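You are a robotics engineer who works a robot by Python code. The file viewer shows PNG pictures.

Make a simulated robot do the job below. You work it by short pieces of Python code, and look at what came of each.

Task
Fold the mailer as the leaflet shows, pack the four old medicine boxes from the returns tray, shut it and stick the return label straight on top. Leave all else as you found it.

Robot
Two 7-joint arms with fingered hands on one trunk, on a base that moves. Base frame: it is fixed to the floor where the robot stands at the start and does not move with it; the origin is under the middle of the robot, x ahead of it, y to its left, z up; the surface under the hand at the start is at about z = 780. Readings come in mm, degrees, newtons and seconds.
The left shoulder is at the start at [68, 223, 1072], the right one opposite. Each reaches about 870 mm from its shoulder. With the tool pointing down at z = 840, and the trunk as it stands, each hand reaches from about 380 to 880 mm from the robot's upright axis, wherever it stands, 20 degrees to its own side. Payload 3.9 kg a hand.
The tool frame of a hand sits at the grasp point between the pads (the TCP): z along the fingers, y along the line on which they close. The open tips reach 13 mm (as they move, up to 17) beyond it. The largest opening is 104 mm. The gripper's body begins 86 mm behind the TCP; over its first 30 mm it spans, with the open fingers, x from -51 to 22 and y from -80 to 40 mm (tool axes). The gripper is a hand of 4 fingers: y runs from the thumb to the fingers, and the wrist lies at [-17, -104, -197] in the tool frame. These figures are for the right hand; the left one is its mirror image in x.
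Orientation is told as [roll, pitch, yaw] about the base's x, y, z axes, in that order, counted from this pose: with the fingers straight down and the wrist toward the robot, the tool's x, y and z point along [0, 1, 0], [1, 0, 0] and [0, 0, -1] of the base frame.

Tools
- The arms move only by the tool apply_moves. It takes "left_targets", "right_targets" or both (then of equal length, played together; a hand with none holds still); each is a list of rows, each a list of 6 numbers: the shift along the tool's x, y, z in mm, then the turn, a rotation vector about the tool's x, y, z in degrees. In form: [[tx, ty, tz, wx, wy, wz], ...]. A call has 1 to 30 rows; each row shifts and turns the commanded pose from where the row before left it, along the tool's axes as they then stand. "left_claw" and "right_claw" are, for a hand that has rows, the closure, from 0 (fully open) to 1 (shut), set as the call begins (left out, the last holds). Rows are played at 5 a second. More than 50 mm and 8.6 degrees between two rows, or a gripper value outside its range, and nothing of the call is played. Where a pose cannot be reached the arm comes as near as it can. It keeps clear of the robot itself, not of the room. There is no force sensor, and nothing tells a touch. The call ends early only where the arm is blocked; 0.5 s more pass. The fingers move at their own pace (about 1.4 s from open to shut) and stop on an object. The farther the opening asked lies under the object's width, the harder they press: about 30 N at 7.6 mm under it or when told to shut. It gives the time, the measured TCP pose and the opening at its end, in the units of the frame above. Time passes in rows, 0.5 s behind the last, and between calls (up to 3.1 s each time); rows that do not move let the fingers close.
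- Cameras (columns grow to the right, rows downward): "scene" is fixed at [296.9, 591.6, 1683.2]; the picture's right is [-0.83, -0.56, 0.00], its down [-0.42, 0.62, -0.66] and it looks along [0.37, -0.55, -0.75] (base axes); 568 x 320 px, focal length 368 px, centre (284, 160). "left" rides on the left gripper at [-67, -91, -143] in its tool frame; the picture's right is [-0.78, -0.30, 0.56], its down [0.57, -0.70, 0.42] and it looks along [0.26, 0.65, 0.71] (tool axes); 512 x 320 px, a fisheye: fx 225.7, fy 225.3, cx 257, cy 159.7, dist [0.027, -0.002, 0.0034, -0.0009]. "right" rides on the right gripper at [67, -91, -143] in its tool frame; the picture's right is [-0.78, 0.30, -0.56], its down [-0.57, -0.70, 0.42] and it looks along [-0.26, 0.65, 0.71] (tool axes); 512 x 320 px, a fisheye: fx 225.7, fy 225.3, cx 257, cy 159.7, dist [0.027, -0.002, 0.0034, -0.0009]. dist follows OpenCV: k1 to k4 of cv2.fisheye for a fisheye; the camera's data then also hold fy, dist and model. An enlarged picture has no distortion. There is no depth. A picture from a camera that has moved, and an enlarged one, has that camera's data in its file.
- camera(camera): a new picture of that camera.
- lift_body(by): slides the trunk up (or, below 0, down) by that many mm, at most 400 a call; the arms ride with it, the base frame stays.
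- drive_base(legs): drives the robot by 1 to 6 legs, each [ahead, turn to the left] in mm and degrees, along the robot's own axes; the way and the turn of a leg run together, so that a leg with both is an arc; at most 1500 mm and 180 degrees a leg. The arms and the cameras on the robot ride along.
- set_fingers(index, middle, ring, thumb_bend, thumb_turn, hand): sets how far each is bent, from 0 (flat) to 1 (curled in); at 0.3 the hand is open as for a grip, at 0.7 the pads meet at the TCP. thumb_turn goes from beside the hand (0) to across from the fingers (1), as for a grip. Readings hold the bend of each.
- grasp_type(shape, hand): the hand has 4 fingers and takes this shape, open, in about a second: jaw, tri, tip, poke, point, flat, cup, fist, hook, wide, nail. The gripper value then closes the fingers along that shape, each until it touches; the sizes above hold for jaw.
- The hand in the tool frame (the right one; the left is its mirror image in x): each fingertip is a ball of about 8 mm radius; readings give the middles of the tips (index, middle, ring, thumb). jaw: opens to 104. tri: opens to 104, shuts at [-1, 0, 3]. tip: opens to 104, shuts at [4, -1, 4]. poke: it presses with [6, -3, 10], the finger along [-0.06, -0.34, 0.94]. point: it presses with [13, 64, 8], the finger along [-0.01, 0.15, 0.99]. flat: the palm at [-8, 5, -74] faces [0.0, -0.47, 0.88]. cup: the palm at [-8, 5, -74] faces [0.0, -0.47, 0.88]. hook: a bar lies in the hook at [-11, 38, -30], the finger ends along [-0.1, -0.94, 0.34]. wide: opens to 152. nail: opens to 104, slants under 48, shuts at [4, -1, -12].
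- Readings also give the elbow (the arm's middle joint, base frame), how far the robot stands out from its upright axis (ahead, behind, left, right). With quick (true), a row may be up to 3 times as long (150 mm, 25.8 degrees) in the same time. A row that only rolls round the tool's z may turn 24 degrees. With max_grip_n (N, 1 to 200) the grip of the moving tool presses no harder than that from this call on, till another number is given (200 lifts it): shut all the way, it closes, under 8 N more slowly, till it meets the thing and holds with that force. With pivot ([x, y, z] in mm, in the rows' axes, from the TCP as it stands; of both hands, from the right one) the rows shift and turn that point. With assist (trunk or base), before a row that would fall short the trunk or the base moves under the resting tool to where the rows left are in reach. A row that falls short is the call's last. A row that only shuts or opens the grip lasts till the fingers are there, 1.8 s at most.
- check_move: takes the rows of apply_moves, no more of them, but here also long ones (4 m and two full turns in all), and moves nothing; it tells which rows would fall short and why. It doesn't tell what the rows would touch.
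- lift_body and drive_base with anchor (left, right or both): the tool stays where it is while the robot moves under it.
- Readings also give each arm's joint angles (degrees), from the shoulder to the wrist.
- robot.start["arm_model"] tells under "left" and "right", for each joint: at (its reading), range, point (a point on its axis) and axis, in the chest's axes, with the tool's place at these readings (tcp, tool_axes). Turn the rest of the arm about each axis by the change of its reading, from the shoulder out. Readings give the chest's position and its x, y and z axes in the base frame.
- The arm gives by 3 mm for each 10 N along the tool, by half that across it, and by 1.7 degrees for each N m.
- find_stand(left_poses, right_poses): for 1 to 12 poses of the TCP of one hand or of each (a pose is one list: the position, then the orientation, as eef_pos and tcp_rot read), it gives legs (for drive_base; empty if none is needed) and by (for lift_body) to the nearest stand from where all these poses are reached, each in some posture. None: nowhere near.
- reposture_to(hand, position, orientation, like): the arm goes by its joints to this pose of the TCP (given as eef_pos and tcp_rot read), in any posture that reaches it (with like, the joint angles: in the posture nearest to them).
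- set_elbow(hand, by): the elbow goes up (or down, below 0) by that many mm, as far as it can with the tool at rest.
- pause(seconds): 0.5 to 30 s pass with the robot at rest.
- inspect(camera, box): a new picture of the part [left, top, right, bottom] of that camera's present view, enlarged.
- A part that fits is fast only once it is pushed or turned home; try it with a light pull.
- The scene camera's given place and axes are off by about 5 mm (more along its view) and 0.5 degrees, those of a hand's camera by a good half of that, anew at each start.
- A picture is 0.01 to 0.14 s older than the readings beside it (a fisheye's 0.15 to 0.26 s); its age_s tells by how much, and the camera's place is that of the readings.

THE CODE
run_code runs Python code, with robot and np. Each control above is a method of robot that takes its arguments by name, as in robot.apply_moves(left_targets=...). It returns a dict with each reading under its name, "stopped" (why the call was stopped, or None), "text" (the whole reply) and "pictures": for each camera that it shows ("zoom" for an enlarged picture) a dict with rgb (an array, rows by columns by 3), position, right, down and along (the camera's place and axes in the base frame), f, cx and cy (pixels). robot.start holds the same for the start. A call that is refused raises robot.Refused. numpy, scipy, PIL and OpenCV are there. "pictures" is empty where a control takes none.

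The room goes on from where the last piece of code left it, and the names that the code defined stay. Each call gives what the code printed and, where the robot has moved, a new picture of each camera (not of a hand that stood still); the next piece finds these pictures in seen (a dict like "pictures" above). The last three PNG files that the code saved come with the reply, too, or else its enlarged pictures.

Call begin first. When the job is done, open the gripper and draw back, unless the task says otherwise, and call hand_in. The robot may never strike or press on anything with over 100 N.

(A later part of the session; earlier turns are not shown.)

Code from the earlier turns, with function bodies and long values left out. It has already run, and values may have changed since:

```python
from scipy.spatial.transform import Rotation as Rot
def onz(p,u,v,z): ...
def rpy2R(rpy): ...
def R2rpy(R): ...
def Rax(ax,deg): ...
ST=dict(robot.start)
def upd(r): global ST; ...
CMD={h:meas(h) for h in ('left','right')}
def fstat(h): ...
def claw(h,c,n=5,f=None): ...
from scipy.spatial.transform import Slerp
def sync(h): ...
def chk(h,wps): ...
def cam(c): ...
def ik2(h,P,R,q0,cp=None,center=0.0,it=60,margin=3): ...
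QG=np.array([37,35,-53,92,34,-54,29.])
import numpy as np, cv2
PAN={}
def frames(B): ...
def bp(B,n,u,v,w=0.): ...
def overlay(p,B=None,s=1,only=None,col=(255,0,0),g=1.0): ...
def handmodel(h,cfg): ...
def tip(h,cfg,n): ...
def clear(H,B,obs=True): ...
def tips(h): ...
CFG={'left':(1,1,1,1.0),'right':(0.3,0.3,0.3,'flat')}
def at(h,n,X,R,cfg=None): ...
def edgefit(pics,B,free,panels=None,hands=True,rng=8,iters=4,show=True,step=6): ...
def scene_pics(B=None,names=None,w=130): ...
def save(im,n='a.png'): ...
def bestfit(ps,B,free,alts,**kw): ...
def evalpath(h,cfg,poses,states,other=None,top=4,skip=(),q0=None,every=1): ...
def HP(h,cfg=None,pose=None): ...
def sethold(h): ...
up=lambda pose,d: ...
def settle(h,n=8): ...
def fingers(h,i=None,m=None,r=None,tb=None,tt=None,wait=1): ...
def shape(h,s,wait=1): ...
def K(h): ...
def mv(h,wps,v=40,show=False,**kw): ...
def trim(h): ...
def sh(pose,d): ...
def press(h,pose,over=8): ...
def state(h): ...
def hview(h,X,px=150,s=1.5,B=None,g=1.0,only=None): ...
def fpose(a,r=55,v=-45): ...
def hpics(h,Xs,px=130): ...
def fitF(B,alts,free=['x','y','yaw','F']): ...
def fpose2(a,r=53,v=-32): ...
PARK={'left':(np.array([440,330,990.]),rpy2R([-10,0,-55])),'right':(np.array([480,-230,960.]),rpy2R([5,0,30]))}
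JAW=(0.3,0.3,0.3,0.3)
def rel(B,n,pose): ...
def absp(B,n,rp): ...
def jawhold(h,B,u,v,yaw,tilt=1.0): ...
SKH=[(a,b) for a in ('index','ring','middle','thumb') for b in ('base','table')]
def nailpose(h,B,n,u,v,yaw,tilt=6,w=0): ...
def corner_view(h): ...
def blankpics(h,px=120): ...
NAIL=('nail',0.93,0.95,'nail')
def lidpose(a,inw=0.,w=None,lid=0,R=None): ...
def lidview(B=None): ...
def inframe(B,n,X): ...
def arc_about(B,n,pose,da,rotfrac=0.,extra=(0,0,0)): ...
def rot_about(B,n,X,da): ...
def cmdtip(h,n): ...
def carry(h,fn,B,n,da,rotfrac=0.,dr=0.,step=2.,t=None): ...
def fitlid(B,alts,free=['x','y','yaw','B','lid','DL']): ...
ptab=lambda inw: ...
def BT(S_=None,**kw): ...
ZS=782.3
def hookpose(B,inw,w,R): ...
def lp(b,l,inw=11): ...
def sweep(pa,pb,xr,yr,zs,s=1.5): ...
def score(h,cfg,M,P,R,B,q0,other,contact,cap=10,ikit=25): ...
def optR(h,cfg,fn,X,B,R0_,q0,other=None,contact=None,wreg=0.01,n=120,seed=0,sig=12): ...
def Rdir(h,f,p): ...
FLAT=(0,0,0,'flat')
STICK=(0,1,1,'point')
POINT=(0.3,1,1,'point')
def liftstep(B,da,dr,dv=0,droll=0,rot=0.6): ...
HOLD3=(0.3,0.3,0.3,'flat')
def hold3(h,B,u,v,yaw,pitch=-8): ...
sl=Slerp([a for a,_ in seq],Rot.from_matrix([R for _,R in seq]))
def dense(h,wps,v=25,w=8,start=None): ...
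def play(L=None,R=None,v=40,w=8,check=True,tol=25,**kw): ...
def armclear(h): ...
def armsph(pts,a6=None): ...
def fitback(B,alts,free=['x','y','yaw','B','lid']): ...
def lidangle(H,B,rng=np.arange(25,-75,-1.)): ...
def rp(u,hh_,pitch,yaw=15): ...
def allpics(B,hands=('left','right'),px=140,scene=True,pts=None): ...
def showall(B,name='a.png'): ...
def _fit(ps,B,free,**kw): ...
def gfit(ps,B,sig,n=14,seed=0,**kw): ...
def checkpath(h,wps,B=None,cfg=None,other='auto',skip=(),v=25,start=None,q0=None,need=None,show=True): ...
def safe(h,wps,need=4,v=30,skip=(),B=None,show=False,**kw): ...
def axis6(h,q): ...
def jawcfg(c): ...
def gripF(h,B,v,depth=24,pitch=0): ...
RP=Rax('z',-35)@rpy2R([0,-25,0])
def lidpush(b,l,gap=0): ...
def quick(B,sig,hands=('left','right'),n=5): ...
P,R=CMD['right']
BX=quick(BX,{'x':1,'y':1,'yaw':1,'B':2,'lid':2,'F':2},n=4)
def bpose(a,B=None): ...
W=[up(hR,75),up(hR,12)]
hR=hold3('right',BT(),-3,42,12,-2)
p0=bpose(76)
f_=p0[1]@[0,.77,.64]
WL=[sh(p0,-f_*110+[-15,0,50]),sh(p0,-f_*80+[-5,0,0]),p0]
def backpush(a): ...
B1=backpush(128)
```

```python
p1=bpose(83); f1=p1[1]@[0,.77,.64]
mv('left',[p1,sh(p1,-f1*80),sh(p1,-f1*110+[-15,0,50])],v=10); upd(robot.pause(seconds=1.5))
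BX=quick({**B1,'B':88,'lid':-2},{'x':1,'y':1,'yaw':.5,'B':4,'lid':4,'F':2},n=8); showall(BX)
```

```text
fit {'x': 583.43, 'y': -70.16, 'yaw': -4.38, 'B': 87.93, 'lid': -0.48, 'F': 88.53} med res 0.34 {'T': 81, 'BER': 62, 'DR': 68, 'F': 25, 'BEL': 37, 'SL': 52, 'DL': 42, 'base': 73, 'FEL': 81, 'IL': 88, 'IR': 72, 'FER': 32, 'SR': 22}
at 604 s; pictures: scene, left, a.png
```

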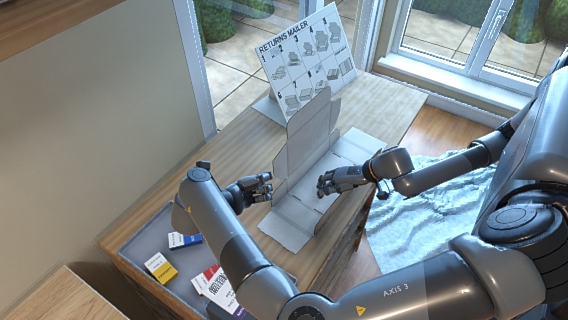

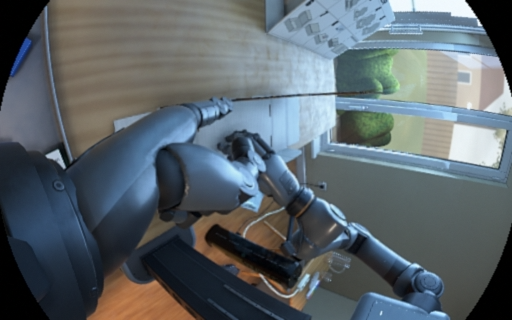

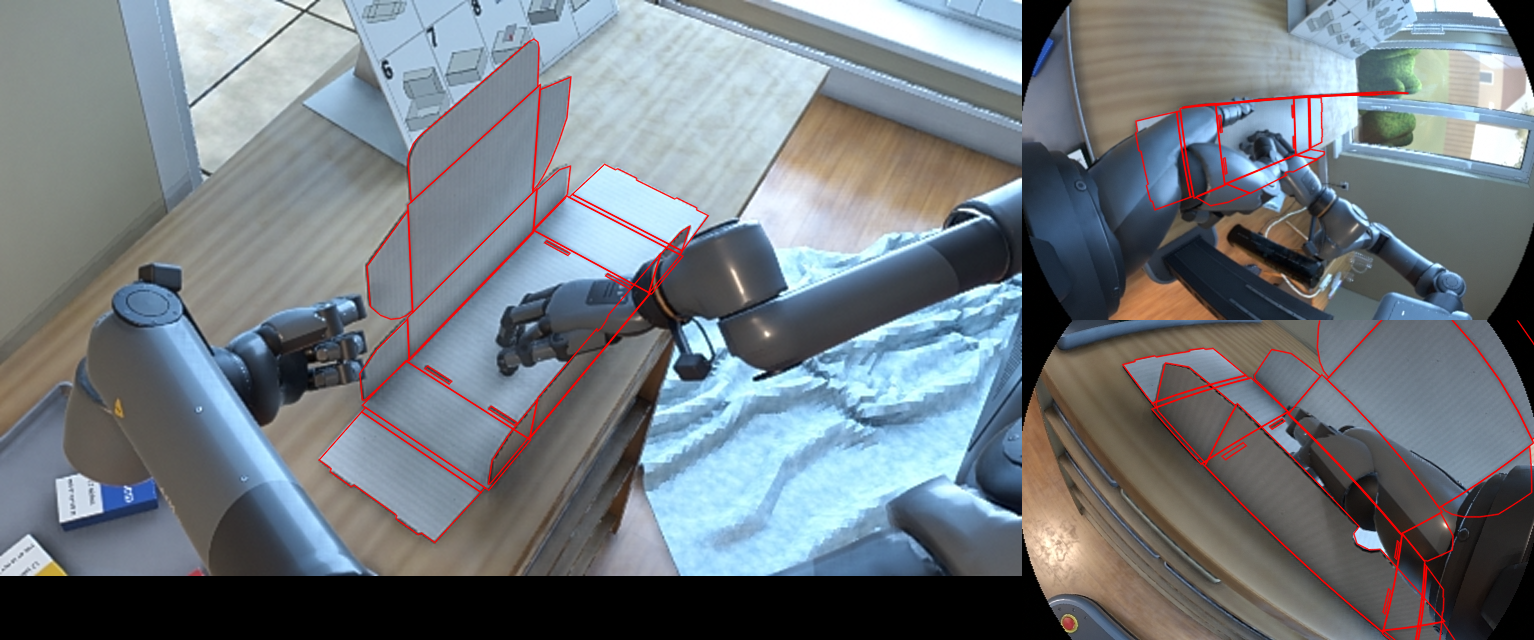

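```python
BX.update(BEL=0,T=0)
def earX(B,n,a,r=54,h=42):
    s_=1 if n[-1]=='L' else -1; f=-1 if n[0]=='F' else 1
    return bp({**B,'z':ZS,n:a},n,f*(74.3+h),s_*(112.8+r),-10)
def planseq(h,cfg,fn,items,R_,q,other,wreg=0.02,n=70,sig=9,show=True):
    out=[]
    for key,X,B in items:
        b=optR(h,cfg,fn,X,B,R_,q,other=other,n=n if out else 2*n,wreg=wreg if out else wreg/4,sig=sig); R_=b[3]; q=b[1]; out.append((key,R_))
        if show: print(key,'%.0f'%b[0],[(float(b[2][0][0]),)+b[2][0][1:]]+[float(x) for x in b[2][1:]],'rpy',R2rpy(R_).round(),np.round(q))
    return Slerp([k for k,_ in out],Rot.from_matrix([R for _,R in out]))
hR2=hold3('right',BT(),5,-40,50,-2); HO=HP('right',pose=hR2)
evalpath('right',HOLD3,[hR2],[BT()],skip=SKH)
A=[-10,30,60,90,120,145]
slB=planseq('left',POINT,'index',[(a,earX(BX,'BEL',a),BT(BEL=max(a,0))) for a in A],rpy2R([-25,10,-25]),QG,HO)
slF=planseq('left',POINT,'index',[(a,earX(BX,'FEL',a),BT(BEL=92,FEL=max(a,0))) for a in A],rpy2R([0,20,-60]),QG,HO)
```

```text
0 [ 538. -150.  793.] ik 0.0 mg 27  thumb/F 12 thumb/FER 31 palm/F 34 palm/FER 37
-10 0 [(13.5, 'thumb', 'BEL'), 201.0, 0.0, 48.0] rpy [-25.  10. -25.] [ 28.  44. -44.  96.  64. -54.  23.]
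30 1 [(9.5, 'index', 'BEL'), 187.0, 0.0, 42.0] rpy [-28.  13. -26.] [ 24.  48. -43. 102.  67. -55.  25.]
60 0 [(10.0, 'index_tip', 'BEL'), 162.0, 0.0, 36.0] rpy [-28.  13. -26.] [ 22.  49. -44. 108.  63. -54.  30.]
90 0 [(10.0, 'index_tip', 'BEL'), 134.0, 0.0, 34.0] rpy [-28.  13. -26.] [ 22.  48. -47. 110.  59. -54.  35.]
120 0 [(10.0, 'index_tip', 'BEL'), 110.0, 0.0, 35.0] rpy [-28.  13. -26.] [ 24.  45. -49. 109.  55. -54.  38.]
145 0 [(9.8, 'index', 'BEL'), 99.0, 0.0, 38.0] rpy [-29.  12. -25.] [ 26.  41. -51. 106.  53. -53.  40.]
-10 0 [(13.5, 'index', 'FEL'), 170.0, 0.0, 18.0] rpy [ -4.  20. -65.] [ 28.  62. -58. 126.  58. -65.   2.]
30 6 [(8.6, 'index', 'FEL'), 165.0, 0.0, 19.0] rpy [  2.   6. -60.] [ 20.  64. -54. 125.  49. -49.   0.]
60 0 [(9.5, 'index', 'FEL'), 148.0, 0.0, 23.0] rpy [  2.   3. -62.] [ 21.  60. -54. 121.  51. -46.  -3.]
90 0 [(9.6, 'index', 'FEL'), 123.0, 0.0, 26.0] rpy [ -0.   0. -61.] [ 22.  56. -54. 118.  52. -46.  -3.]
120 1 [(9.5, 'index', 'FEL'), 95.0, 0.0, 30.0] rpy [ -5.  -1. -64.] [ 25.  52. -54. 114.  60. -47.  -8.]
145 3 [(9.8, 'index', 'FEL'), 75.0, 0.0, 37.0] rpy [-13.   5. -72.] [ 34.  47. -56. 107.  74. -58. -15.]
at 604 s; pictures: none, as the robot has not moved
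```

```python
mv('right',[up(hR,12)],v=8); safe('right',[up(hR,25),up(hR2,25),up(hR2,14)],skip=SKH,v=20); press('right',hR2,10); hR=hR2
P,R=CMD['left']; safe('left',[(P+[-10,20,30],R)]); shape('left','point'); CFG['left']=POINT
def earpose(h,n,a,R,r=54,hh_=42): return at(h,'index',earX(BX,n,a,r,hh_),Rax('z',BX['yaw']+4.3)@R)
RBE=rpy2R([-28,12,-25])
p0=earpose('left','BEL',-10,RBE)
safe('left',[sh(p0,[0,70,70]),sh(p0,[0,35,15])]); trim('left'); safe('left',[p0],v=10)
def earfold(h,n,R,apk,a0=-10,back=72):
    mv(h,[earpose(h,n,a,R) for a in list(np.arange(a0+5,apk,6))+[apk]],v=8,show=True)
    ps=hpics(h,[bp({**BX,n:apk},n,(-1 if n[0]=='F' else 1)*110,(1 if n[-1]=='L' else -1)*140)],130)
    o='right' if h=='left' else 'left'; ps+=hpics(o,[bp({**BX,n:apk},n,(-1 if n[0]=='F' else 1)*110,(1 if n[-1]=='L' else -1)*140)],110)
    b=bestfit(ps,BX,[n,n[0]],[{n:apk-d} for d in (0,6,12)],rng=8,panels=[n,n[0]])
    mv(h,[earpose(h,n,a,R) for a in list(np.arange(apk-6,back,-8))+[back]],v=12); upd(robot.pause(seconds=1))
    X=bp({**BX,n:90},n,(-1 if n[0]=='F' else 1)*110,(1 if n[-1]=='L' else -1)*145)
    ps=hpics(h,[X],130)+hpics(o,[X],110)+scene_pics({**BX,n:90},[n])
    b=bestfit(ps,BX,[n,n[0]],[{n:x} for x in (78,85,92,99,106)],rng=8,panels=[n,n[0]])
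    save(np.hstack([overlay(ps[0],b,1.3),overlay(ps[1],b,1.3)])); return b
B1=earfold('left','BEL',RBE,138)
```

```text
right path: ik 0.0 margin 22 j2 68 hh 145 | thumb/F 22@10 index/F 40@0 ring/B 42@10 thumb/FER 42@10 ring/lid 44@9 of 10
right at [ 539.8 -147.   787.4] [ 3.2 -3.4 49.9] err [1.3 2.6 4.8] [ 0.9 -1.1 -0.1] q [ 15.  65. -56. 116.  48. -29.   6.]
left path: ik 0.0 margin 17 j2 48 hh 252 | index/DL 27@0 thumb/DL 78@0 index/lid 85@0 middle/DL 90@0 index/T 96@0 of 2
left path: ik 0.0 margin 23 j2 54 hh 233 | index/BEL 13@14 thumb/BEL 43@14 index/table 49@14 index/IL 50@14 index/SL 50@14 of 14
left path: ik 0.0 margin 48 j2 53 hh 203 | index/BEL 7@0 thumb/BEL 13@2 middle/BEL 18@2 index/table 34@2 index/DL 34@2 of 2
left at [572.2  46.7 831.2] [-28.5  12.5 -24.7] err [-1.4  6.  -2.3] [-0.2  0.7  0.5] q [ 34.  50. -62. 109.  56. -45.  48.]
fit {'BEL': 137.18, 'B': 88.96} med res 0.14 {'BEL': 4}
fit {'BEL': 84.19, 'B': 94.88} med res 0.11 {'BEL': 9}
at 628 s; pictures: scene, right, left, a.png
```

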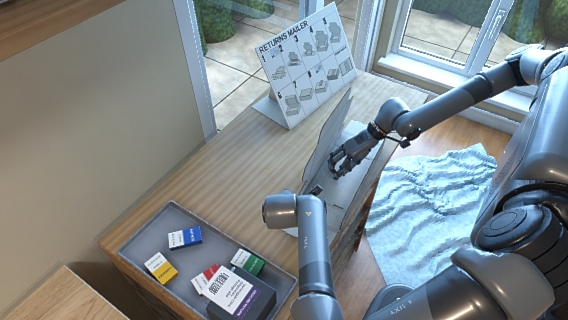

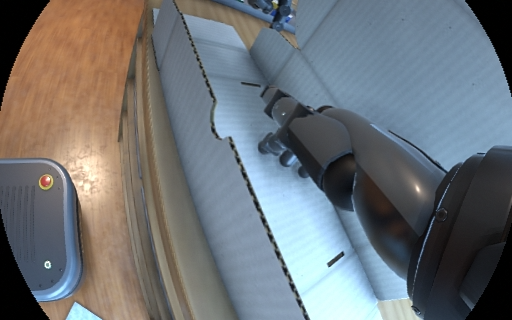

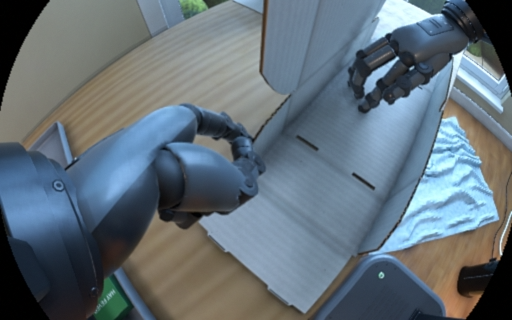

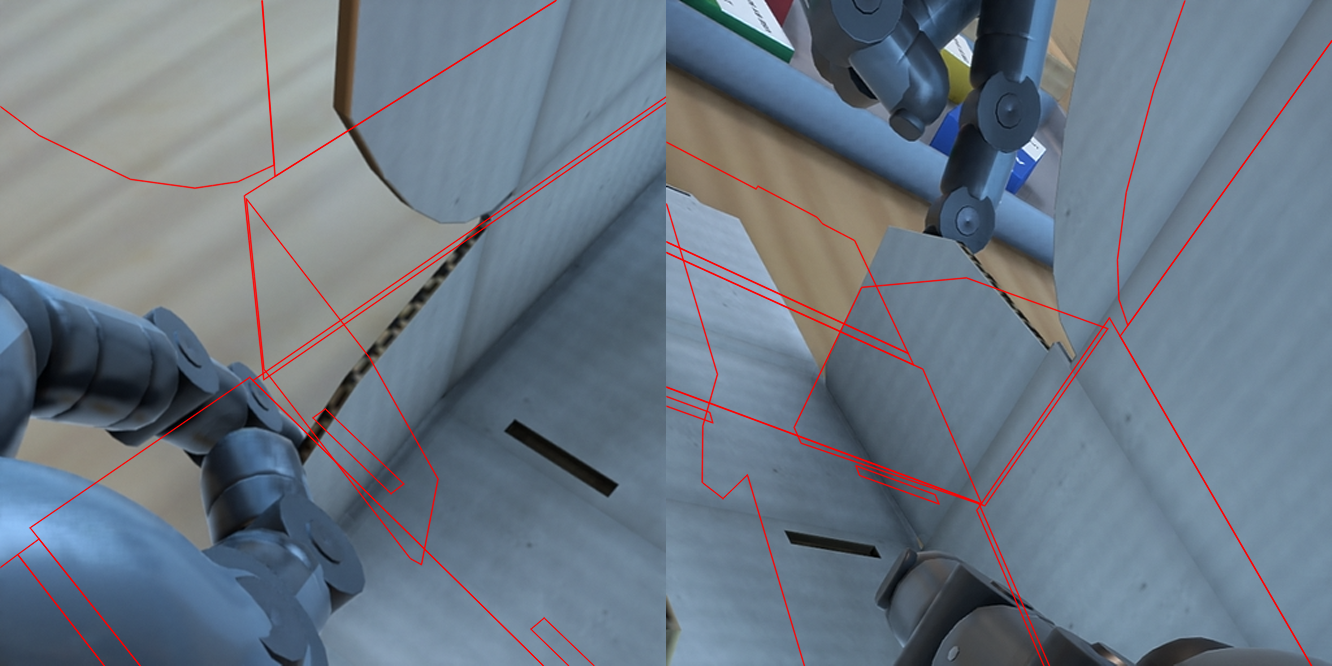

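```python
pl=cam('left'); a=onz(pl,308,143,784); b=onz(pl,364,182,784); yaw=np.degrees(np.arctan2(*(a-b)[1::-1])); c=(a+b)/2-Rax('z',yaw)@[0,109.2,0]; print(yaw,c)
B1={**BX,'x':c[0],'y':c[1],'yaw':yaw}
ps=allpics(B1); B1=edgefit(ps,B1,['x','y','yaw'],panels=['base','F','FEL','FER','SL','SR','IL','IR'],rng=10)
B1=gfit(ps,{**B1,'B':95,'BEL':15},{'x':1,'y':1,'yaw':.5,'B':5,'lid':4,'BEL':10},n=14); showall(B1); state('right'); state('left')
print(inframe(B1,'BEL',tips('left')[0]),inframe(B1,'base',tips('right')))
```

```text
4.258874720456412 [ 561.4 -110.   784. ]
fit {'x': 561.6, 'y': -110.2, 'yaw': 4.95} med res 0.43 {'IR': 24, 'F': 115, 'FER': 18, 'SR': 11, 'FEL': 60, 'SL': 31, 'IL': 51, 'base': 60}
fit {'x': 561.6, 'y': -110.05, 'yaw': 4.95, 'B': 96.16, 'lid': 0.61, 'BEL': 1.93} med res 0.56 {'T': 52, 'BER': 69, 'IR': 26, 'DR': 70, 'F': 114, 'BEL': 60, 'DL': 86, 'FER': 18, 'SR': 11, 'FEL': 62, 'SL': 22, 'IL': 54, 'base': 62}
right tcp [ 541.  -147.6  787.1] err [2.5 2.  4.5] [ 1.1 -1.   0.2] tips [[569.1, -94.3, 788.1], [587.1, -110.2, 791.6], [606.3, -124.6, 791.4], [545.5, -81.6, 839.6]] [0.3, 0.32, 0.3, 0.35, 0.0]
left tcp [569.2 104.8 834.8] err [-0.9  2.1  2.2] [-0.   0.1  0. ] tips [[621.6, 67.6, 827.9], [586.9, 136.2, 879.5], [592.2, 155.2, 875.9], [600.3, 86.3, 859.4]] [0.29, 1.0, 1.0, 0.99, 0.87]
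[118.7 171.5  -8.6] [[  8.9  15.    4. ]
 [ 25.4  -2.4   7.5]
 [ 43.2 -18.3   7.3]
 [-13.6  29.7  55.5]]
at 628 s; pictures: a.png
```

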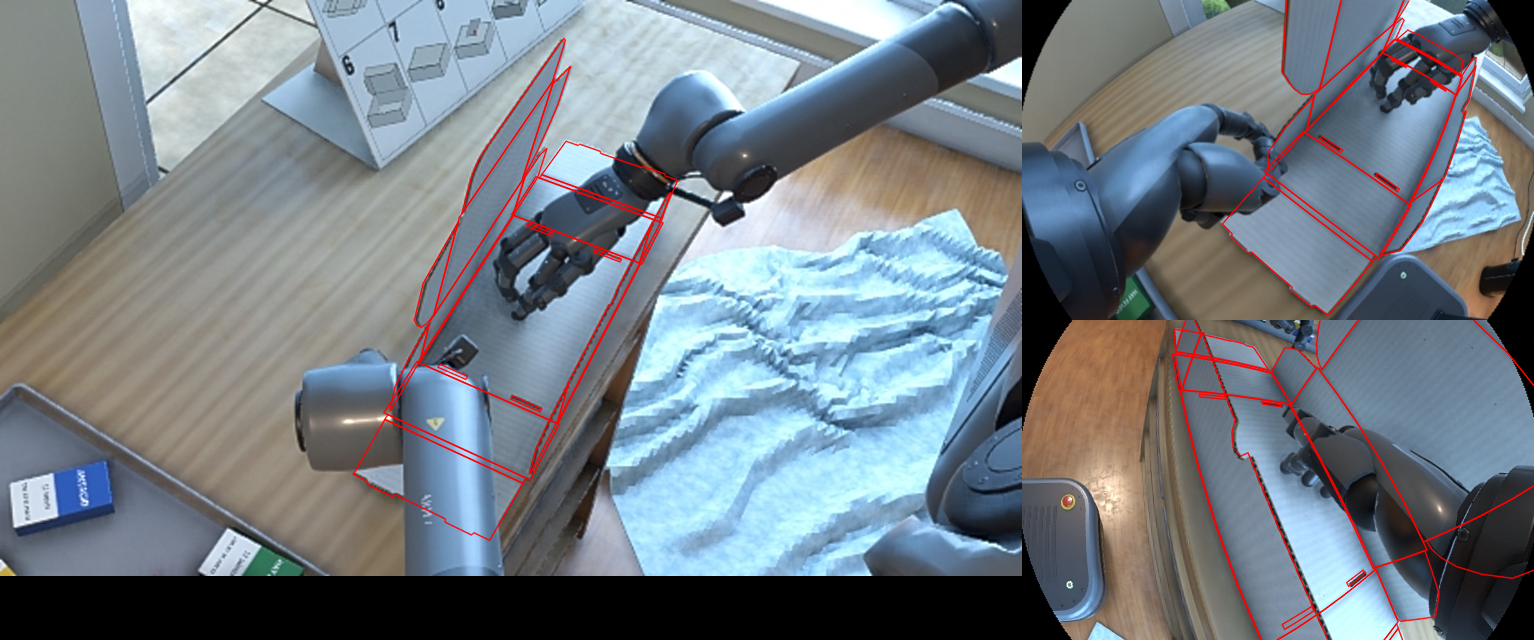

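```python
Rb=frames(B1)['base'][0]; P,R=CMD['left']
mv('left',[(P+Rb@[12,12,0],R),(P+Rb@[14,60,40],R),(P+Rb@[0,110,110],R)],v=10)
mv('right',[up(hR,14)],v=8); fingers('left',i=0.0); CFG['left']=STICK; upd(robot.pause(seconds=1))
BX=quick({**B1,'B':88},{'x':1,'y':1,'yaw':.5,'B':3,'lid':3,'BEL':5,'F':2},n=6); showall(BX)
hR2=hold3('right',BT(),60,-40,BX['yaw']+12,-2); HO=HP('right',pose=hR2)
evalpath('right',HOLD3,[hR2],[BT()],skip=SKH,top=6)
A=[-8,30,60,90,120,145]
slB=planseq('left',STICK,'index',[(a,earX(BX,'BEL',a,56,15),BT(BEL=max(a,0))) for a in A],Rdir('left',(0.1,-0.55,-0.83),(-1,0.2,0)),QG,HO)
slF=planseq('left',STICK,'index',[(a,earX(BX,'FEL',a,56,15),BT(BEL=92,FEL=max(a,0))) for a in A],Rdir('left',(0.2,-0.55,-0.8),(-0.5,1,0)),QG,HO)
```

```text
fit {'x': 561.87, 'y': -111.05, 'yaw': 5.19, 'B': 96.06, 'lid': -19.23, 'BEL': 2.6, 'F': 86.36} med res 0.47 {'T': 36, 'FER': 45, 'BER': 123, 'IR': 61, 'DR': 39, 'F': 143, 'BEL': 95, 'DL': 18, 'SR': 23, 'base': 126, 'FEL': 94, 'SL': 29, 'IL': 117}
0 [ 565. -153.  793.] ik 0.0 mg 29  middle/B -3 ring/B -1 middle/lid 3 ring/lid 7 index/B 10 thumb/B 13
-8 0 [(15.0, 'index_tip', 'table'), 156.0, 0.0, 43.0] rpy [-39.  32. -34.] [ 29.  44. -45.  94.  81. -72.  25.]
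30 0 [(10.0, 'index_tip', 'BEL'), 150.0, 0.0, 42.0] rpy [-39.  32. -34.] [ 25.  47. -46. 102.  79. -69.  28.]
60 2 [(8.6, 'index_tip', 'table'), 136.0, 0.0, 37.0] rpy [-39.  32. -34.] [ 24.  48. -49. 107.  77. -66.  33.]
90 7 [(7.3, 'index_tip', 'table'), 114.0, 0.0, 36.0] rpy [-39.  32. -34.] [ 25.  46. -52. 108.  74. -65.  37.]
120 6 [(7.6, 'index_tip', 'table'), 87.0, 0.0, 37.0] rpy [-38.  32. -33.] [ 28.  43. -55. 107.  70. -64.  42.]
145 5 [(8.7, 'index', 'BEL'), 67.0, 0.0, 34.0] rpy [-36.  25. -23.] [ 23.  40. -57. 110.  54. -56.  53.]
-8 0 [(10.1, 'index', 'FEL'), 191.0, 0.0, 18.0] rpy [-10.  10. -68.] [ 16.  64. -59. 126.  57. -49.  -6.]
30 2 [(9.2, 'index', 'FEL'), 173.0, 0.0, 22.0] rpy [ -4.   4. -66.] [ 13.  62. -57. 122.  53. -41. -10.]
60 0 [(10.0, 'index_tip', 'FEL'), 149.0, 0.0, 25.0] rpy [ -4.   4. -66.] [ 16.  58. -56. 119.  54. -44. -11.]
90 0 [(10.0, 'index_tip', 'FEL'), 121.0, 0.0, 28.0] rpy [ -4.   4. -66.] [ 19.  52. -57. 116.  53. -47.  -9.]
120 0 [(10.0, 'index_tip', 'FEL'), 98.0, 0.0, 30.0] rpy [ -4.   4. -66.] [ 19.  48. -58. 114.  48. -49.  -7.]
145 0 [(10.0, 'index_tip', 'FEL'), 88.0, 0.0, 29.0] rpy [ -4.   4. -66.] [ 19.  45. -59. 115.  44. -51.  -4.]
at 637 s; pictures: scene, right, left, a.png
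```

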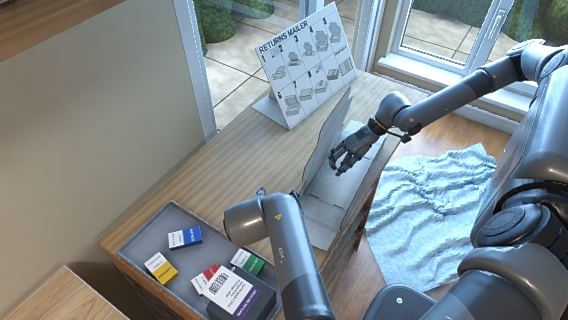

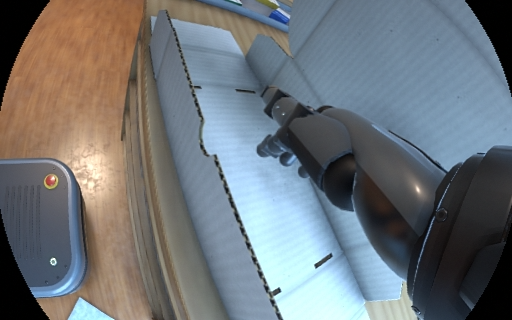

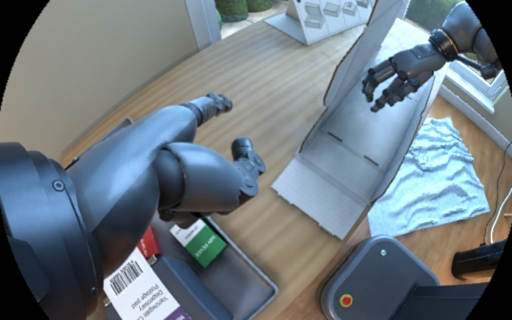

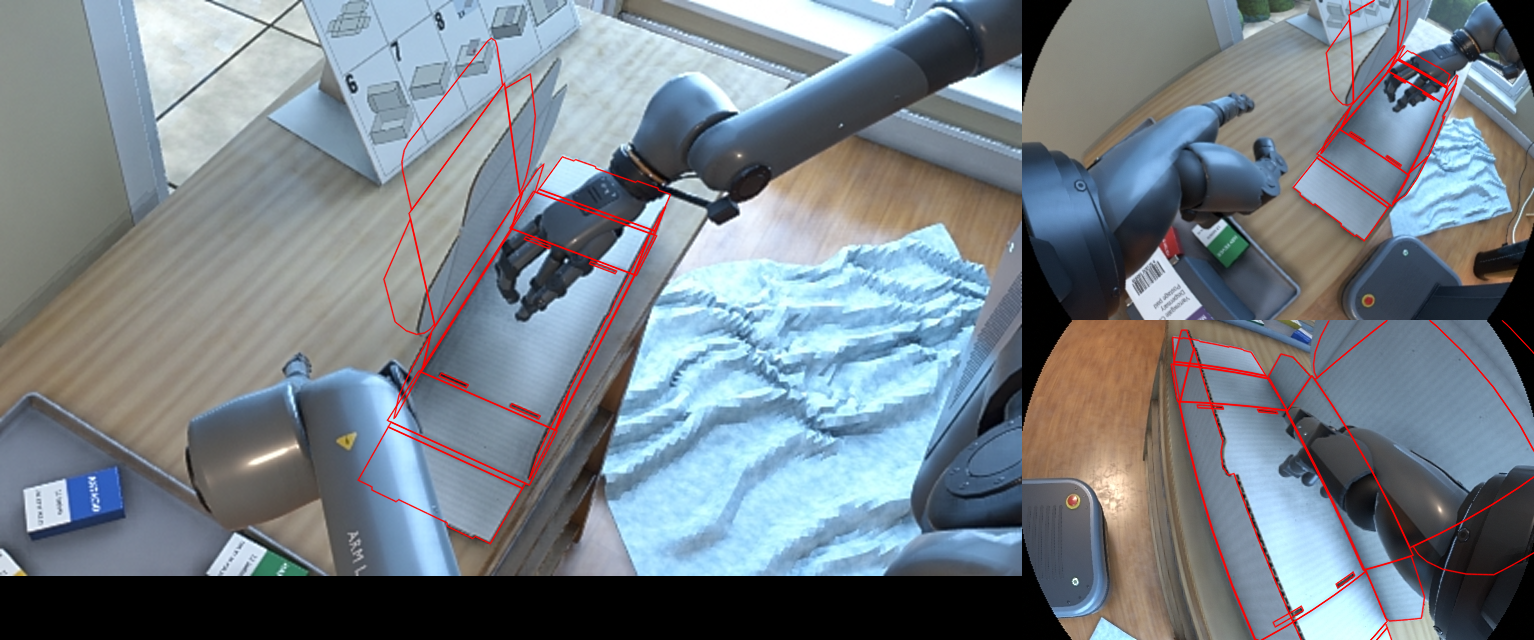

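```python
import inspect as _ins
names=[k for k,v in globals().items() if callable(v) and getattr(v,'__module__',None) in ('__main__',None) and not k.startswith('_')]
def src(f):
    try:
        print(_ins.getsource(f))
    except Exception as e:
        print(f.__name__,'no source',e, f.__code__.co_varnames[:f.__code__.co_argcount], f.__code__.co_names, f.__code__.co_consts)
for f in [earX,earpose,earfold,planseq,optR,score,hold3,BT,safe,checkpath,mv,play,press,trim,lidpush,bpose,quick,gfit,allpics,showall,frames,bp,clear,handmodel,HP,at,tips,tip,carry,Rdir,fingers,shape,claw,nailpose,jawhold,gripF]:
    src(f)
```

```text
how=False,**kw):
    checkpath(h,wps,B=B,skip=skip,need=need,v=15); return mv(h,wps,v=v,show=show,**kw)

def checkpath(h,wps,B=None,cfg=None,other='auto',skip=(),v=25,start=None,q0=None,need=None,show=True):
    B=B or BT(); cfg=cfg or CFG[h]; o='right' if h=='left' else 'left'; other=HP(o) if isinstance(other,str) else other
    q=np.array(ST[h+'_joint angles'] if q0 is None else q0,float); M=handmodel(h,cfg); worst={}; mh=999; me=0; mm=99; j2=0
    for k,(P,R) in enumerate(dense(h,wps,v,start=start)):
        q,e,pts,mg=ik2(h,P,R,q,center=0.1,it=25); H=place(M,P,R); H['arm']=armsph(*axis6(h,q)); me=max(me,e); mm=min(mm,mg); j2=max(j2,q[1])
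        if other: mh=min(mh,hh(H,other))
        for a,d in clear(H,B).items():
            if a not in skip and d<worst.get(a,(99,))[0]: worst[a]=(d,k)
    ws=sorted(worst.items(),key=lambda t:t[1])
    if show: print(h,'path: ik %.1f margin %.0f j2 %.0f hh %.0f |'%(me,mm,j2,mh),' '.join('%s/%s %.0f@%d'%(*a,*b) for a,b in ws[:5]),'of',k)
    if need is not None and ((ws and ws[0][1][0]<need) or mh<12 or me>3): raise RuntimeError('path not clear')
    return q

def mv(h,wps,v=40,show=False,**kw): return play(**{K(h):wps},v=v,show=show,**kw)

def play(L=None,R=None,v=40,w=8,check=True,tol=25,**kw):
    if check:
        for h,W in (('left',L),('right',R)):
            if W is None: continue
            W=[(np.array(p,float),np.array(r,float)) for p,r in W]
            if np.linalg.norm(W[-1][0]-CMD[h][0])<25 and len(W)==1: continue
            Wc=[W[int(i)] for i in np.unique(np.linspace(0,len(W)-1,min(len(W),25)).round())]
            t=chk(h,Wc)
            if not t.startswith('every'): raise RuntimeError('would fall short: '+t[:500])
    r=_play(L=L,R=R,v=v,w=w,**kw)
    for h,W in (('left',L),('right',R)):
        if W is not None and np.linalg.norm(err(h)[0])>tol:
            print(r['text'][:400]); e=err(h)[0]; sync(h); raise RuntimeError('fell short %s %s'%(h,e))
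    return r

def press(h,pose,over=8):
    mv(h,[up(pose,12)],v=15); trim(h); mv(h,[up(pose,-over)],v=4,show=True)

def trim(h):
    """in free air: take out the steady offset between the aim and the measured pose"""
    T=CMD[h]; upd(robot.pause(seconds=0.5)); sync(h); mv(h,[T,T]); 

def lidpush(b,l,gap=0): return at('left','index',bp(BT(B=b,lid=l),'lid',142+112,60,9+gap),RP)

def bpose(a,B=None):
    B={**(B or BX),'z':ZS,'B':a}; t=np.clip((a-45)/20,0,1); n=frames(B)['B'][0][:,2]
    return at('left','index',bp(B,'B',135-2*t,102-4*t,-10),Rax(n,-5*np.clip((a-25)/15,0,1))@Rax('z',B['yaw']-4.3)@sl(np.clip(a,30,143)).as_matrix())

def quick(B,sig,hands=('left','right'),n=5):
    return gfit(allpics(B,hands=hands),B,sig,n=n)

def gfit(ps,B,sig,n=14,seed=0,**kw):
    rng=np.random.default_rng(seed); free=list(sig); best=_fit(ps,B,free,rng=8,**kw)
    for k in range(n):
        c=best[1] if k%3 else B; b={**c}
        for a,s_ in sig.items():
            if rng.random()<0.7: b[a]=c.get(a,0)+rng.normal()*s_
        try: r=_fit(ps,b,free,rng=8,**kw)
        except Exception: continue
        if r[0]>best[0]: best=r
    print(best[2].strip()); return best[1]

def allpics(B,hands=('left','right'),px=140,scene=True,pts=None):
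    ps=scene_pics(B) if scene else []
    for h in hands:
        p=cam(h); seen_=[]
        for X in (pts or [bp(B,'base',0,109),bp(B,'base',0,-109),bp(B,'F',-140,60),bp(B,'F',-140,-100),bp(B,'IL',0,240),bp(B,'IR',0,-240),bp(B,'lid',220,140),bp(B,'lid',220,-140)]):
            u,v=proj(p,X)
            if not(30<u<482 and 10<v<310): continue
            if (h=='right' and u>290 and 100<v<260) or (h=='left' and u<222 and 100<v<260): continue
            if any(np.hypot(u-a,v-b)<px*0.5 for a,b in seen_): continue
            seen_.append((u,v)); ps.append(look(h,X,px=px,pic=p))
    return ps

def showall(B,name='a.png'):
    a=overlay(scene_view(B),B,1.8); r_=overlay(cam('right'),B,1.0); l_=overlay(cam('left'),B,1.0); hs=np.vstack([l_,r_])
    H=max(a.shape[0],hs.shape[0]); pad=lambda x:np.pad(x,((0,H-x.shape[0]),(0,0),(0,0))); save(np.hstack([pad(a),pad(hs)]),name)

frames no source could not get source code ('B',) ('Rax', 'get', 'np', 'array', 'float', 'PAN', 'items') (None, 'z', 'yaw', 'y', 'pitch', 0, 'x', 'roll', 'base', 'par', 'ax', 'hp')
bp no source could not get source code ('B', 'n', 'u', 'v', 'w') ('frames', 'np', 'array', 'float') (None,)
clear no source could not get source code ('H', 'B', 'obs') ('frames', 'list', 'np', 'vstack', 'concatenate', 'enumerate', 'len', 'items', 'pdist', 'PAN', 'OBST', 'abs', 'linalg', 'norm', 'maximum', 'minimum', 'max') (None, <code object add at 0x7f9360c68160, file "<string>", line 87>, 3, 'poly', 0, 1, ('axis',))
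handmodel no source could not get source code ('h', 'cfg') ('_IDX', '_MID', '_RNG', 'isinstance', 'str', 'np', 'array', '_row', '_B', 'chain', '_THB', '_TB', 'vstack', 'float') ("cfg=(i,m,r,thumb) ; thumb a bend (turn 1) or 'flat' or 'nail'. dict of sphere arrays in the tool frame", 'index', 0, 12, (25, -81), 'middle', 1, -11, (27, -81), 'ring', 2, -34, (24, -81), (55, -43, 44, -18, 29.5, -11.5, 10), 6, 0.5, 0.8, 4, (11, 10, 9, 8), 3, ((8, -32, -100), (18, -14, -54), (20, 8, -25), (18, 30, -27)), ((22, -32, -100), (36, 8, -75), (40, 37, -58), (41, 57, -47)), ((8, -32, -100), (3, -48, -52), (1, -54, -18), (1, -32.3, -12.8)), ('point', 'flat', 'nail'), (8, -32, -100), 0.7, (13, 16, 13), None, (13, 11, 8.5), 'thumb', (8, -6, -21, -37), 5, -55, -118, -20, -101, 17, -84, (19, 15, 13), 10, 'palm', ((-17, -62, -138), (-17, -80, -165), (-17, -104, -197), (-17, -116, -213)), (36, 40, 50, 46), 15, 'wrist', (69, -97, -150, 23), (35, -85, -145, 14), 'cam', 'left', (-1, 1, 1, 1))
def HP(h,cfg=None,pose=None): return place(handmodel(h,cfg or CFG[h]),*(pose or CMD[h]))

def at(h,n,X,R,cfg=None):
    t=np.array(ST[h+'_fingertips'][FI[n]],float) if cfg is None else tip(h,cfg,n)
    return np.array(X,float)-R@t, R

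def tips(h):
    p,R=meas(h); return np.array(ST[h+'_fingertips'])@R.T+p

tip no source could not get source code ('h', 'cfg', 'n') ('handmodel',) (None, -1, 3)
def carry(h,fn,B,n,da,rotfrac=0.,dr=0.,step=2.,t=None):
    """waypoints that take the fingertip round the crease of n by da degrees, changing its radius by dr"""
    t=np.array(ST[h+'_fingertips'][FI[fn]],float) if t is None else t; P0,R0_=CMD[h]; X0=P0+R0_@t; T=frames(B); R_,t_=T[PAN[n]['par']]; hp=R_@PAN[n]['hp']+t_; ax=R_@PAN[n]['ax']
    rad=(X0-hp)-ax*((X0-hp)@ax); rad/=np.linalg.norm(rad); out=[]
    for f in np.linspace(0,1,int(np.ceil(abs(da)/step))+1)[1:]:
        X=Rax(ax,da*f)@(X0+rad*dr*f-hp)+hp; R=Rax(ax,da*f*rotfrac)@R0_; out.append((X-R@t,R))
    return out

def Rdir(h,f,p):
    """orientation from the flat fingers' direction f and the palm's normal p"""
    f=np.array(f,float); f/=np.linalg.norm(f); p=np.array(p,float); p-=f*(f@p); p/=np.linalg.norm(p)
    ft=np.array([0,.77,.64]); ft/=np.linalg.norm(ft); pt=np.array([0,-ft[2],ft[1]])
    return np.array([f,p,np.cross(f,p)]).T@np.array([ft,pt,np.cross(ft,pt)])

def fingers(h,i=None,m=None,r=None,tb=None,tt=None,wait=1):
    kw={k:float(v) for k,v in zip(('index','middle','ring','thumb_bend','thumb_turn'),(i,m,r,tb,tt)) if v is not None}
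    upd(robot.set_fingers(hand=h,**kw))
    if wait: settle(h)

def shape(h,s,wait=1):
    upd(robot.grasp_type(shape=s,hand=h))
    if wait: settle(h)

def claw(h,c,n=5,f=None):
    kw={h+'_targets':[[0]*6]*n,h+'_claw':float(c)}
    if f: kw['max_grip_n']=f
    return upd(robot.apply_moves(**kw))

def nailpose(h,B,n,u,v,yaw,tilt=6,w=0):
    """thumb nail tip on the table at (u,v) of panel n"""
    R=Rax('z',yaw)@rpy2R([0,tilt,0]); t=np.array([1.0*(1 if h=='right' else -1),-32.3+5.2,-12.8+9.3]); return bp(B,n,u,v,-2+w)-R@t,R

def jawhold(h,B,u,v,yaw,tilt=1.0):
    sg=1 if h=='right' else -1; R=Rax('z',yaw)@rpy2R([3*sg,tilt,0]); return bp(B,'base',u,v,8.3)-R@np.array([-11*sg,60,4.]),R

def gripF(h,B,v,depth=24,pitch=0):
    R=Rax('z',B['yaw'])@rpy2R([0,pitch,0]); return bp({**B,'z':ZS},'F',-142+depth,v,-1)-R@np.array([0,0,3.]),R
at 637 s; pictures: none, as the robot has not moved
```

```python
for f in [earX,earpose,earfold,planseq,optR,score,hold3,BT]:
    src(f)
for k,v in PAN.items(): print(k, v['par'], np.round(v['poly'],1).tolist(), v['hp'], v['ax'])
print(CFG, HOLD3, STICK, JAW, FLAT, NAIL)
BX['lid']=0
Bn=quick(BX,dict(x=2,y=2,yaw=1,F=3,B=3,lid=2))
print(Bn); showall(Bn)
```

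```text
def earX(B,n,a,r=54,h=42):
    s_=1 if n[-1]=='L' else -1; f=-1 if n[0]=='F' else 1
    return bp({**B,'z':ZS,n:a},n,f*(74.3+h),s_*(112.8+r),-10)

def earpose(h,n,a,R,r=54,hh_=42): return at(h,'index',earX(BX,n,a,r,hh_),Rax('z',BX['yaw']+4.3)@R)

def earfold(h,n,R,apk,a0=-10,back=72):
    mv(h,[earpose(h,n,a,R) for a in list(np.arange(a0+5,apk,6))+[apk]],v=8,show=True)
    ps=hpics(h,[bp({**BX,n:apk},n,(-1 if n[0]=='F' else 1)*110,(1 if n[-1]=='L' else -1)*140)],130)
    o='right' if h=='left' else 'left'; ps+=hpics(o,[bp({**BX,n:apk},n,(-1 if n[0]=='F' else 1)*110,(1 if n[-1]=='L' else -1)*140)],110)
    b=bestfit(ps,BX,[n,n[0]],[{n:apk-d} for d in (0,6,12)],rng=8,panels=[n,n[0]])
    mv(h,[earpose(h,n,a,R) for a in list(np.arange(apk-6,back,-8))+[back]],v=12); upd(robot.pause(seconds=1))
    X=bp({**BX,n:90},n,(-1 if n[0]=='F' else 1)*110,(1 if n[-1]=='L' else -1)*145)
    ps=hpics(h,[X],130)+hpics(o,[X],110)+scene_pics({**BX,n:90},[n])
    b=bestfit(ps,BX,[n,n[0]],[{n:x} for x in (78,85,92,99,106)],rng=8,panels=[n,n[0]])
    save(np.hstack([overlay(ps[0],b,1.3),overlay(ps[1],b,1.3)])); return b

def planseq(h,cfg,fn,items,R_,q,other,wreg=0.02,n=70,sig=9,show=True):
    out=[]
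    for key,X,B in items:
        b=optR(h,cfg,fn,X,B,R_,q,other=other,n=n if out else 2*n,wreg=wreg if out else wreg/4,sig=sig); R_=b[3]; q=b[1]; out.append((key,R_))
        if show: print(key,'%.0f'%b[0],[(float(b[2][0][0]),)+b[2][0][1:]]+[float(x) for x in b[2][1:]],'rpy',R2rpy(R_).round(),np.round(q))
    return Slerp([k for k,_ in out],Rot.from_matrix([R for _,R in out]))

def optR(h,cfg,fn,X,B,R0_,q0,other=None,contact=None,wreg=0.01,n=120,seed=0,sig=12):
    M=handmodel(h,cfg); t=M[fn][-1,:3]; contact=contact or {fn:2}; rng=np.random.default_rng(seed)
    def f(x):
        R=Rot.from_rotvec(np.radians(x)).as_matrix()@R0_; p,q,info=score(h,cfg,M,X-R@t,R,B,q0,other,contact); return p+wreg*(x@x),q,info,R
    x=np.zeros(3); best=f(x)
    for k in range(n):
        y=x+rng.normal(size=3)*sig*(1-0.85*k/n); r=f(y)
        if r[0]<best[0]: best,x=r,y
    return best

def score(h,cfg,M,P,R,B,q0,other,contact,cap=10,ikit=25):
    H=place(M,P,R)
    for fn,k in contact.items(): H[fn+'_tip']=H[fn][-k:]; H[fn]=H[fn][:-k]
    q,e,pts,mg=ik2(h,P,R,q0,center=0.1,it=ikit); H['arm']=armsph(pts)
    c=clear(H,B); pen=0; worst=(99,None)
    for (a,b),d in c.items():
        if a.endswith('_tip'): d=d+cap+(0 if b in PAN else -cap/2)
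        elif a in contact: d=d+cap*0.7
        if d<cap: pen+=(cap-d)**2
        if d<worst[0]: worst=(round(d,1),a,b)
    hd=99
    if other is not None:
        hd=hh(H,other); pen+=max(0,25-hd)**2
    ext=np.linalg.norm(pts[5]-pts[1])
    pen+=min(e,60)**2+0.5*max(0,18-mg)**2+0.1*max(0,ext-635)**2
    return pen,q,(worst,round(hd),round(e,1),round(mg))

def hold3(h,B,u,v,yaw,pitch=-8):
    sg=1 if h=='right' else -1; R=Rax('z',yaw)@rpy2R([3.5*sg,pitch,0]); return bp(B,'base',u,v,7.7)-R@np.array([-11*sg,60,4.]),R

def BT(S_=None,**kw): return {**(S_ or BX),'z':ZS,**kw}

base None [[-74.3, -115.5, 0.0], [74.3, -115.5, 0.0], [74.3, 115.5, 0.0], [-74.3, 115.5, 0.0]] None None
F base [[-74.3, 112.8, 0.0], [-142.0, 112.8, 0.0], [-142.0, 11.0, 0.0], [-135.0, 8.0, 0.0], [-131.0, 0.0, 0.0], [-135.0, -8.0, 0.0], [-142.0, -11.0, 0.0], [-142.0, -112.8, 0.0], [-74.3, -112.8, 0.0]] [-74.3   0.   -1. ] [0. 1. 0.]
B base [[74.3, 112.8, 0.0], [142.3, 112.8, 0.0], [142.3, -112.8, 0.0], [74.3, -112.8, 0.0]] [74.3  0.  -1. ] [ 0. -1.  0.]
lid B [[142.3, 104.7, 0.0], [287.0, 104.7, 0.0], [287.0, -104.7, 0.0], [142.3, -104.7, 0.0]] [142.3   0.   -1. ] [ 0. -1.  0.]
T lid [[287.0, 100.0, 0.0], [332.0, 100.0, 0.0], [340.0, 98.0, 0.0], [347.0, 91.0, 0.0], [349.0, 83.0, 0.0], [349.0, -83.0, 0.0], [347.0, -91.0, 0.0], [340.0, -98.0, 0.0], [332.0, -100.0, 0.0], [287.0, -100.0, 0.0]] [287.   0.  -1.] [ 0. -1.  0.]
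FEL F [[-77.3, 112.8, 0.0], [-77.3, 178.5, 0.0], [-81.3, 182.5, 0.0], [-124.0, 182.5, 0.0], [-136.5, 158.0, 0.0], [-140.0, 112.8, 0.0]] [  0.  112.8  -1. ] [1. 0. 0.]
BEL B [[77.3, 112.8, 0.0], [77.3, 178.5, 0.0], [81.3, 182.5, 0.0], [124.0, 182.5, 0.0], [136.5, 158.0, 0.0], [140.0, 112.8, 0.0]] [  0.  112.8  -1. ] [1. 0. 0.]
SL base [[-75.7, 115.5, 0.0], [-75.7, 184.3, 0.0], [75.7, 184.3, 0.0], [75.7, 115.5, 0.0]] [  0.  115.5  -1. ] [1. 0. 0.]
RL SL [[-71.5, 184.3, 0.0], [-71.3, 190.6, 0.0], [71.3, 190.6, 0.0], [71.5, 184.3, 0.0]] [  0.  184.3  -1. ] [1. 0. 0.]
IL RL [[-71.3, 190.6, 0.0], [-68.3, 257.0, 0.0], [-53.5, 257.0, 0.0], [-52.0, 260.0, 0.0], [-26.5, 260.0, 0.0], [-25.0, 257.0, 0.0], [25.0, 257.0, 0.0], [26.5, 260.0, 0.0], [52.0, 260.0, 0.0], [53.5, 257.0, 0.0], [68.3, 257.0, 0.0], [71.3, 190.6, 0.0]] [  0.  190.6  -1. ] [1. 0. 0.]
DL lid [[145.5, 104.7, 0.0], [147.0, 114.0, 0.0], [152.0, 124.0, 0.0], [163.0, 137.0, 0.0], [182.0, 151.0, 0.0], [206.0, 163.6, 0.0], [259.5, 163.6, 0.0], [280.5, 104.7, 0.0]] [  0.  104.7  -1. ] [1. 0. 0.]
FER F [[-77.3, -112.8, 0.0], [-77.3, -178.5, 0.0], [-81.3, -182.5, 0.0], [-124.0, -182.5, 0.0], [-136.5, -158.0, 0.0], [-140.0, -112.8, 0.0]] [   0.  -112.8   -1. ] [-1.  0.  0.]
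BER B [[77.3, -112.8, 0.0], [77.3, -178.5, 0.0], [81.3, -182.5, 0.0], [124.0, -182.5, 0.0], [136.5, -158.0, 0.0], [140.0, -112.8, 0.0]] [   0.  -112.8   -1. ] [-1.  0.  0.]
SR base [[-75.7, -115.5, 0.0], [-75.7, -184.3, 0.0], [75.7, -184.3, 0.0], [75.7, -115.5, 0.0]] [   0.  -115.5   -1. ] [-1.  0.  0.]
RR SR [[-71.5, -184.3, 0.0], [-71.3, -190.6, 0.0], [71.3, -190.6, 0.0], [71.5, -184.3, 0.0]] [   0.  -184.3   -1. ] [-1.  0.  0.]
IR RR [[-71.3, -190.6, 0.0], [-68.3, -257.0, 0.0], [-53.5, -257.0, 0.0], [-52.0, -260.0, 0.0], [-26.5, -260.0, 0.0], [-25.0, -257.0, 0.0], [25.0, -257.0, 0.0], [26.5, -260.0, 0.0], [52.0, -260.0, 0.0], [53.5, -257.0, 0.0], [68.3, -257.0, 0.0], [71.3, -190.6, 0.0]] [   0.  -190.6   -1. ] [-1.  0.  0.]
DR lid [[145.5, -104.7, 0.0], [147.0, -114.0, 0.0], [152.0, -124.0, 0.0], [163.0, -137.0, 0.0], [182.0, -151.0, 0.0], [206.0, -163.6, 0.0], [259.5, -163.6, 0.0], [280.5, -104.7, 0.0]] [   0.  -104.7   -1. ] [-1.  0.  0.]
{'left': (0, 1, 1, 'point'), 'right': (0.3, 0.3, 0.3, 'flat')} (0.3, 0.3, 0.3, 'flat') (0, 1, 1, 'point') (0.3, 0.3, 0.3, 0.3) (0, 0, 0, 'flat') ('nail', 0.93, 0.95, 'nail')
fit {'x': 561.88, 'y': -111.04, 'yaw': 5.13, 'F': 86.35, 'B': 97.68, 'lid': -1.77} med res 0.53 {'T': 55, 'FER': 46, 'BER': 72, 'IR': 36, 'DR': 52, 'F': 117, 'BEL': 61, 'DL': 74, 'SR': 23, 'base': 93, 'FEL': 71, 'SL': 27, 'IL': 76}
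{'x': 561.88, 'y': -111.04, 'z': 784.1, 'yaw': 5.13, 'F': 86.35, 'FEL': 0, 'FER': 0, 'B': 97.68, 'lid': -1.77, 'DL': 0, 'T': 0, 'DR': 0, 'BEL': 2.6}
at 637 s; pictures: a.png
```

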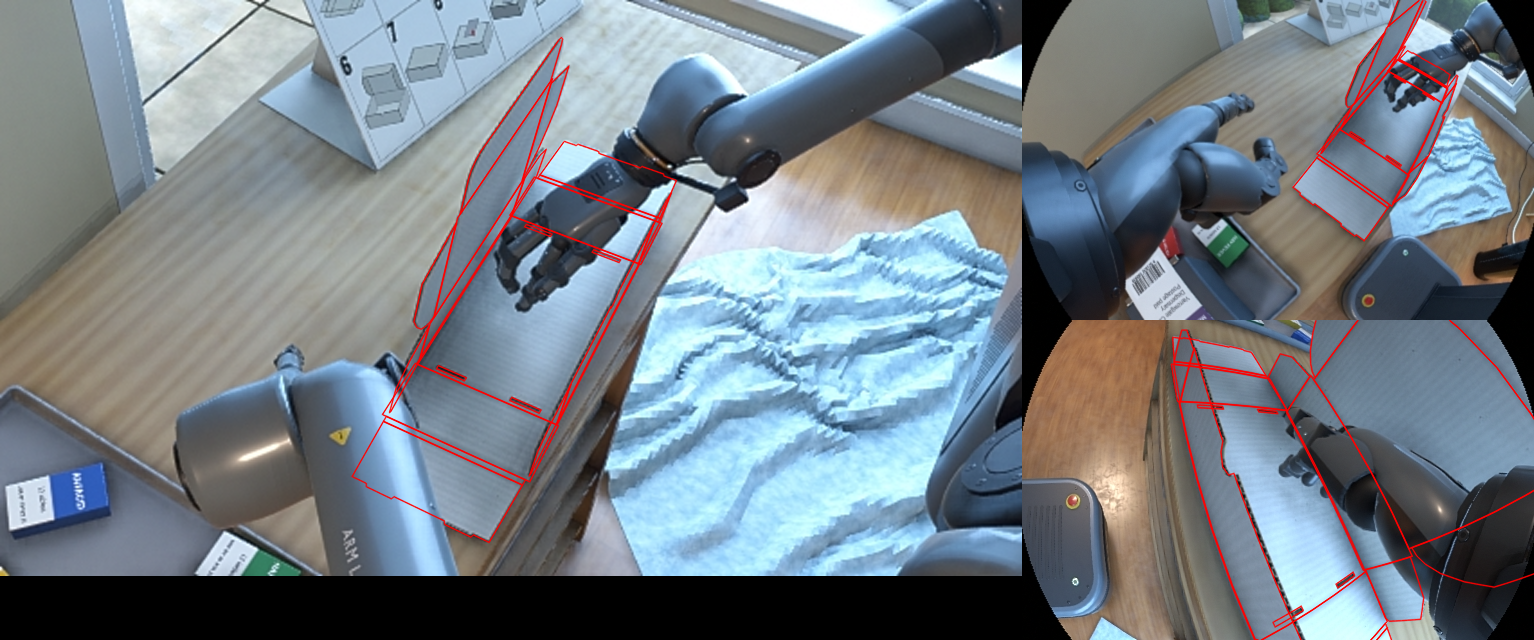

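```python
BX.update(Bn)
print(np.round(CMD['right'][0]),R2rpy(CMD['right'][1]).round(),np.round(CMD['left'][0]),R2rpy(CMD['left'][1]).round())
print(R2rpy(RP).round())
for u,v,y,p in [(60,-40,12,-2),(58,-40,12,-2),(60,-20,12,-2),(60,0,12,-2),(60,-20,20,-2),(60,0,20,-2),(61,-20,12,0),(60,20,20,-2)]:
    hp=hold3('right',BT(),u,v,BX['yaw']+y,p)
    H=HP('right',pose=hp)
    out=[]
    for b in (84,86,88,90,92,97):
        c=clear(H,BT(B=b,lid=0)); out.append(round(min(d for (a,n),d in c.items() if n in('B','lid')),1))
    c=clear(H,BT(B=88,lid=0)); ws=sorted(c.items(),key=lambda t:t[1])[:7]
    q,e,pts,mg=ik2('right',*hp,np.array(ST['right_joint angles']),center=0.1)
    print((u,v,y,p),out,[(a,round(d)) for a,d in ws],np.round(q),round(e,1))
```

```text
[ 538. -150.  807.] [ 4. -2. 50.] [561. 212. 943.] [-28.  12. -25.]
[  0. -25. -35.]
(60, -40, 12, -2) [np.float64(1.4), np.float64(1.1), np.float64(0.7), np.float64(0.3), np.float64(-0.0), np.float64(-4.3)] [(('middle', 'base'), 0), (('ring', 'B'), 1), (('ring', 'base'), 2), (('index', 'base'), 2), (('middle', 'table'), 2), (('middle', 'B'), 3), (('ring', 'table'), 4)] [  3.  50. -45. 115.  11. -46.  45.] 0.0
(58, -40, 12, -2) [np.float64(3.4), np.float64(3.1), np.float64(2.7), np.float64(2.3), np.float64(2.0), np.float64(-2.3)] [(('middle', 'base'), 0), (('ring', 'base'), 2), (('index', 'base'), 2), (('middle', 'table'), 2), (('ring', 'B'), 3), (('ring', 'table'), 4), (('index', 'table'), 4)] [  2.  50. -45. 115.  11. -46.  45.] 0.0
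(60, -20, 12, -2) [np.float64(1.4), np.float64(1.1), np.float64(0.7), np.float64(0.3), np.float64(-0.0), np.float64(-4.3)] [(('middle', 'base'), 0), (('ring', 'B'), 1), (('ring', 'base'), 2), (('index', 'base'), 2), (('middle', 'table'), 2), (('middle', 'B'), 3), (('ring', 'table'), 4)] [  3.  47. -46. 114.   9. -48.  45.] 0.0
(60, 0, 12, -2) [np.float64(1.4), np.float64(1.1), np.float64(0.7), np.float64(0.3), np.float64(-0.0), np.float64(-4.3)] [(('middle', 'base'), 0), (('ring', 'B'), 1), (('ring', 'base'), 2), (('index', 'base'), 2), (('middle', 'table'), 2), (('middle', 'B'), 3), (('ring', 'table'), 4)] [  4.  43. -47. 114.   7. -50.  46.] 0.0
(60, -20, 20, -2) [np.float64(-1.8), np.float64(-2.2), np.float64(-2.5), np.float64(-2.9), np.float64(-3.3), np.float64(-5.1)] [(('ring', 'B'), -3), (('middle', 'base'), 0), (('ring', 'base'), 2), (('index', 'base'), 2), (('middle', 'table'), 2), (('middle', 'B'), 3), (('ring', 'table'), 4)] [  6.  52. -48. 114.  18. -42.  38.] 0.0
(60, 0, 20, -2) [np.float64(-1.8), np.float64(-2.2), np.float64(-2.5), np.float64(-2.9), np.float64(-3.3), np.float64(-5.1)] [(('ring', 'B'), -3), (('middle', 'base'), 0), (('ring', 'base'), 2), (('index', 'base'), 2), (('middle', 'table'), 2), (('middle', 'B'), 3), (('ring', 'table'), 4)] [  7.  49. -48. 114.  16. -45.  38.] 0.0
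(61, -20, 12, 0) [np.float64(0.4), np.float64(0.0), np.float64(-0.4), np.float64(-0.7), np.float64(-2.1), np.float64(-6.8)] [(('ring', 'B'), 0), (('middle', 'base'), 0), (('middle', 'B'), 1), (('ring', 'base'), 2), (('index', 'base'), 2), (('middle', 'table'), 2), (('ring', 'table'), 4)] [  5.  47. -47. 115.  12. -50.  45.] 0.0
(60, 20, 20, -2) [np.float64(-1.8), np.float64(-2.2), np.float64(-2.5), np.float64(-2.9), np.float64(-3.3), np.float64(-5.1)] [(('ring', 'B'), -3), (('middle', 'base'), 0), (('ring', 'base'), 2), (('index', 'base'), 2), (('middle', 'table'), 2), (('middle', 'B'), 3), (('ring', 'table'), 4)] [  7.  46. -49. 114.  13. -47.  39.] 0.0
at 637 s; pictures: none, as the robot has not moved
```

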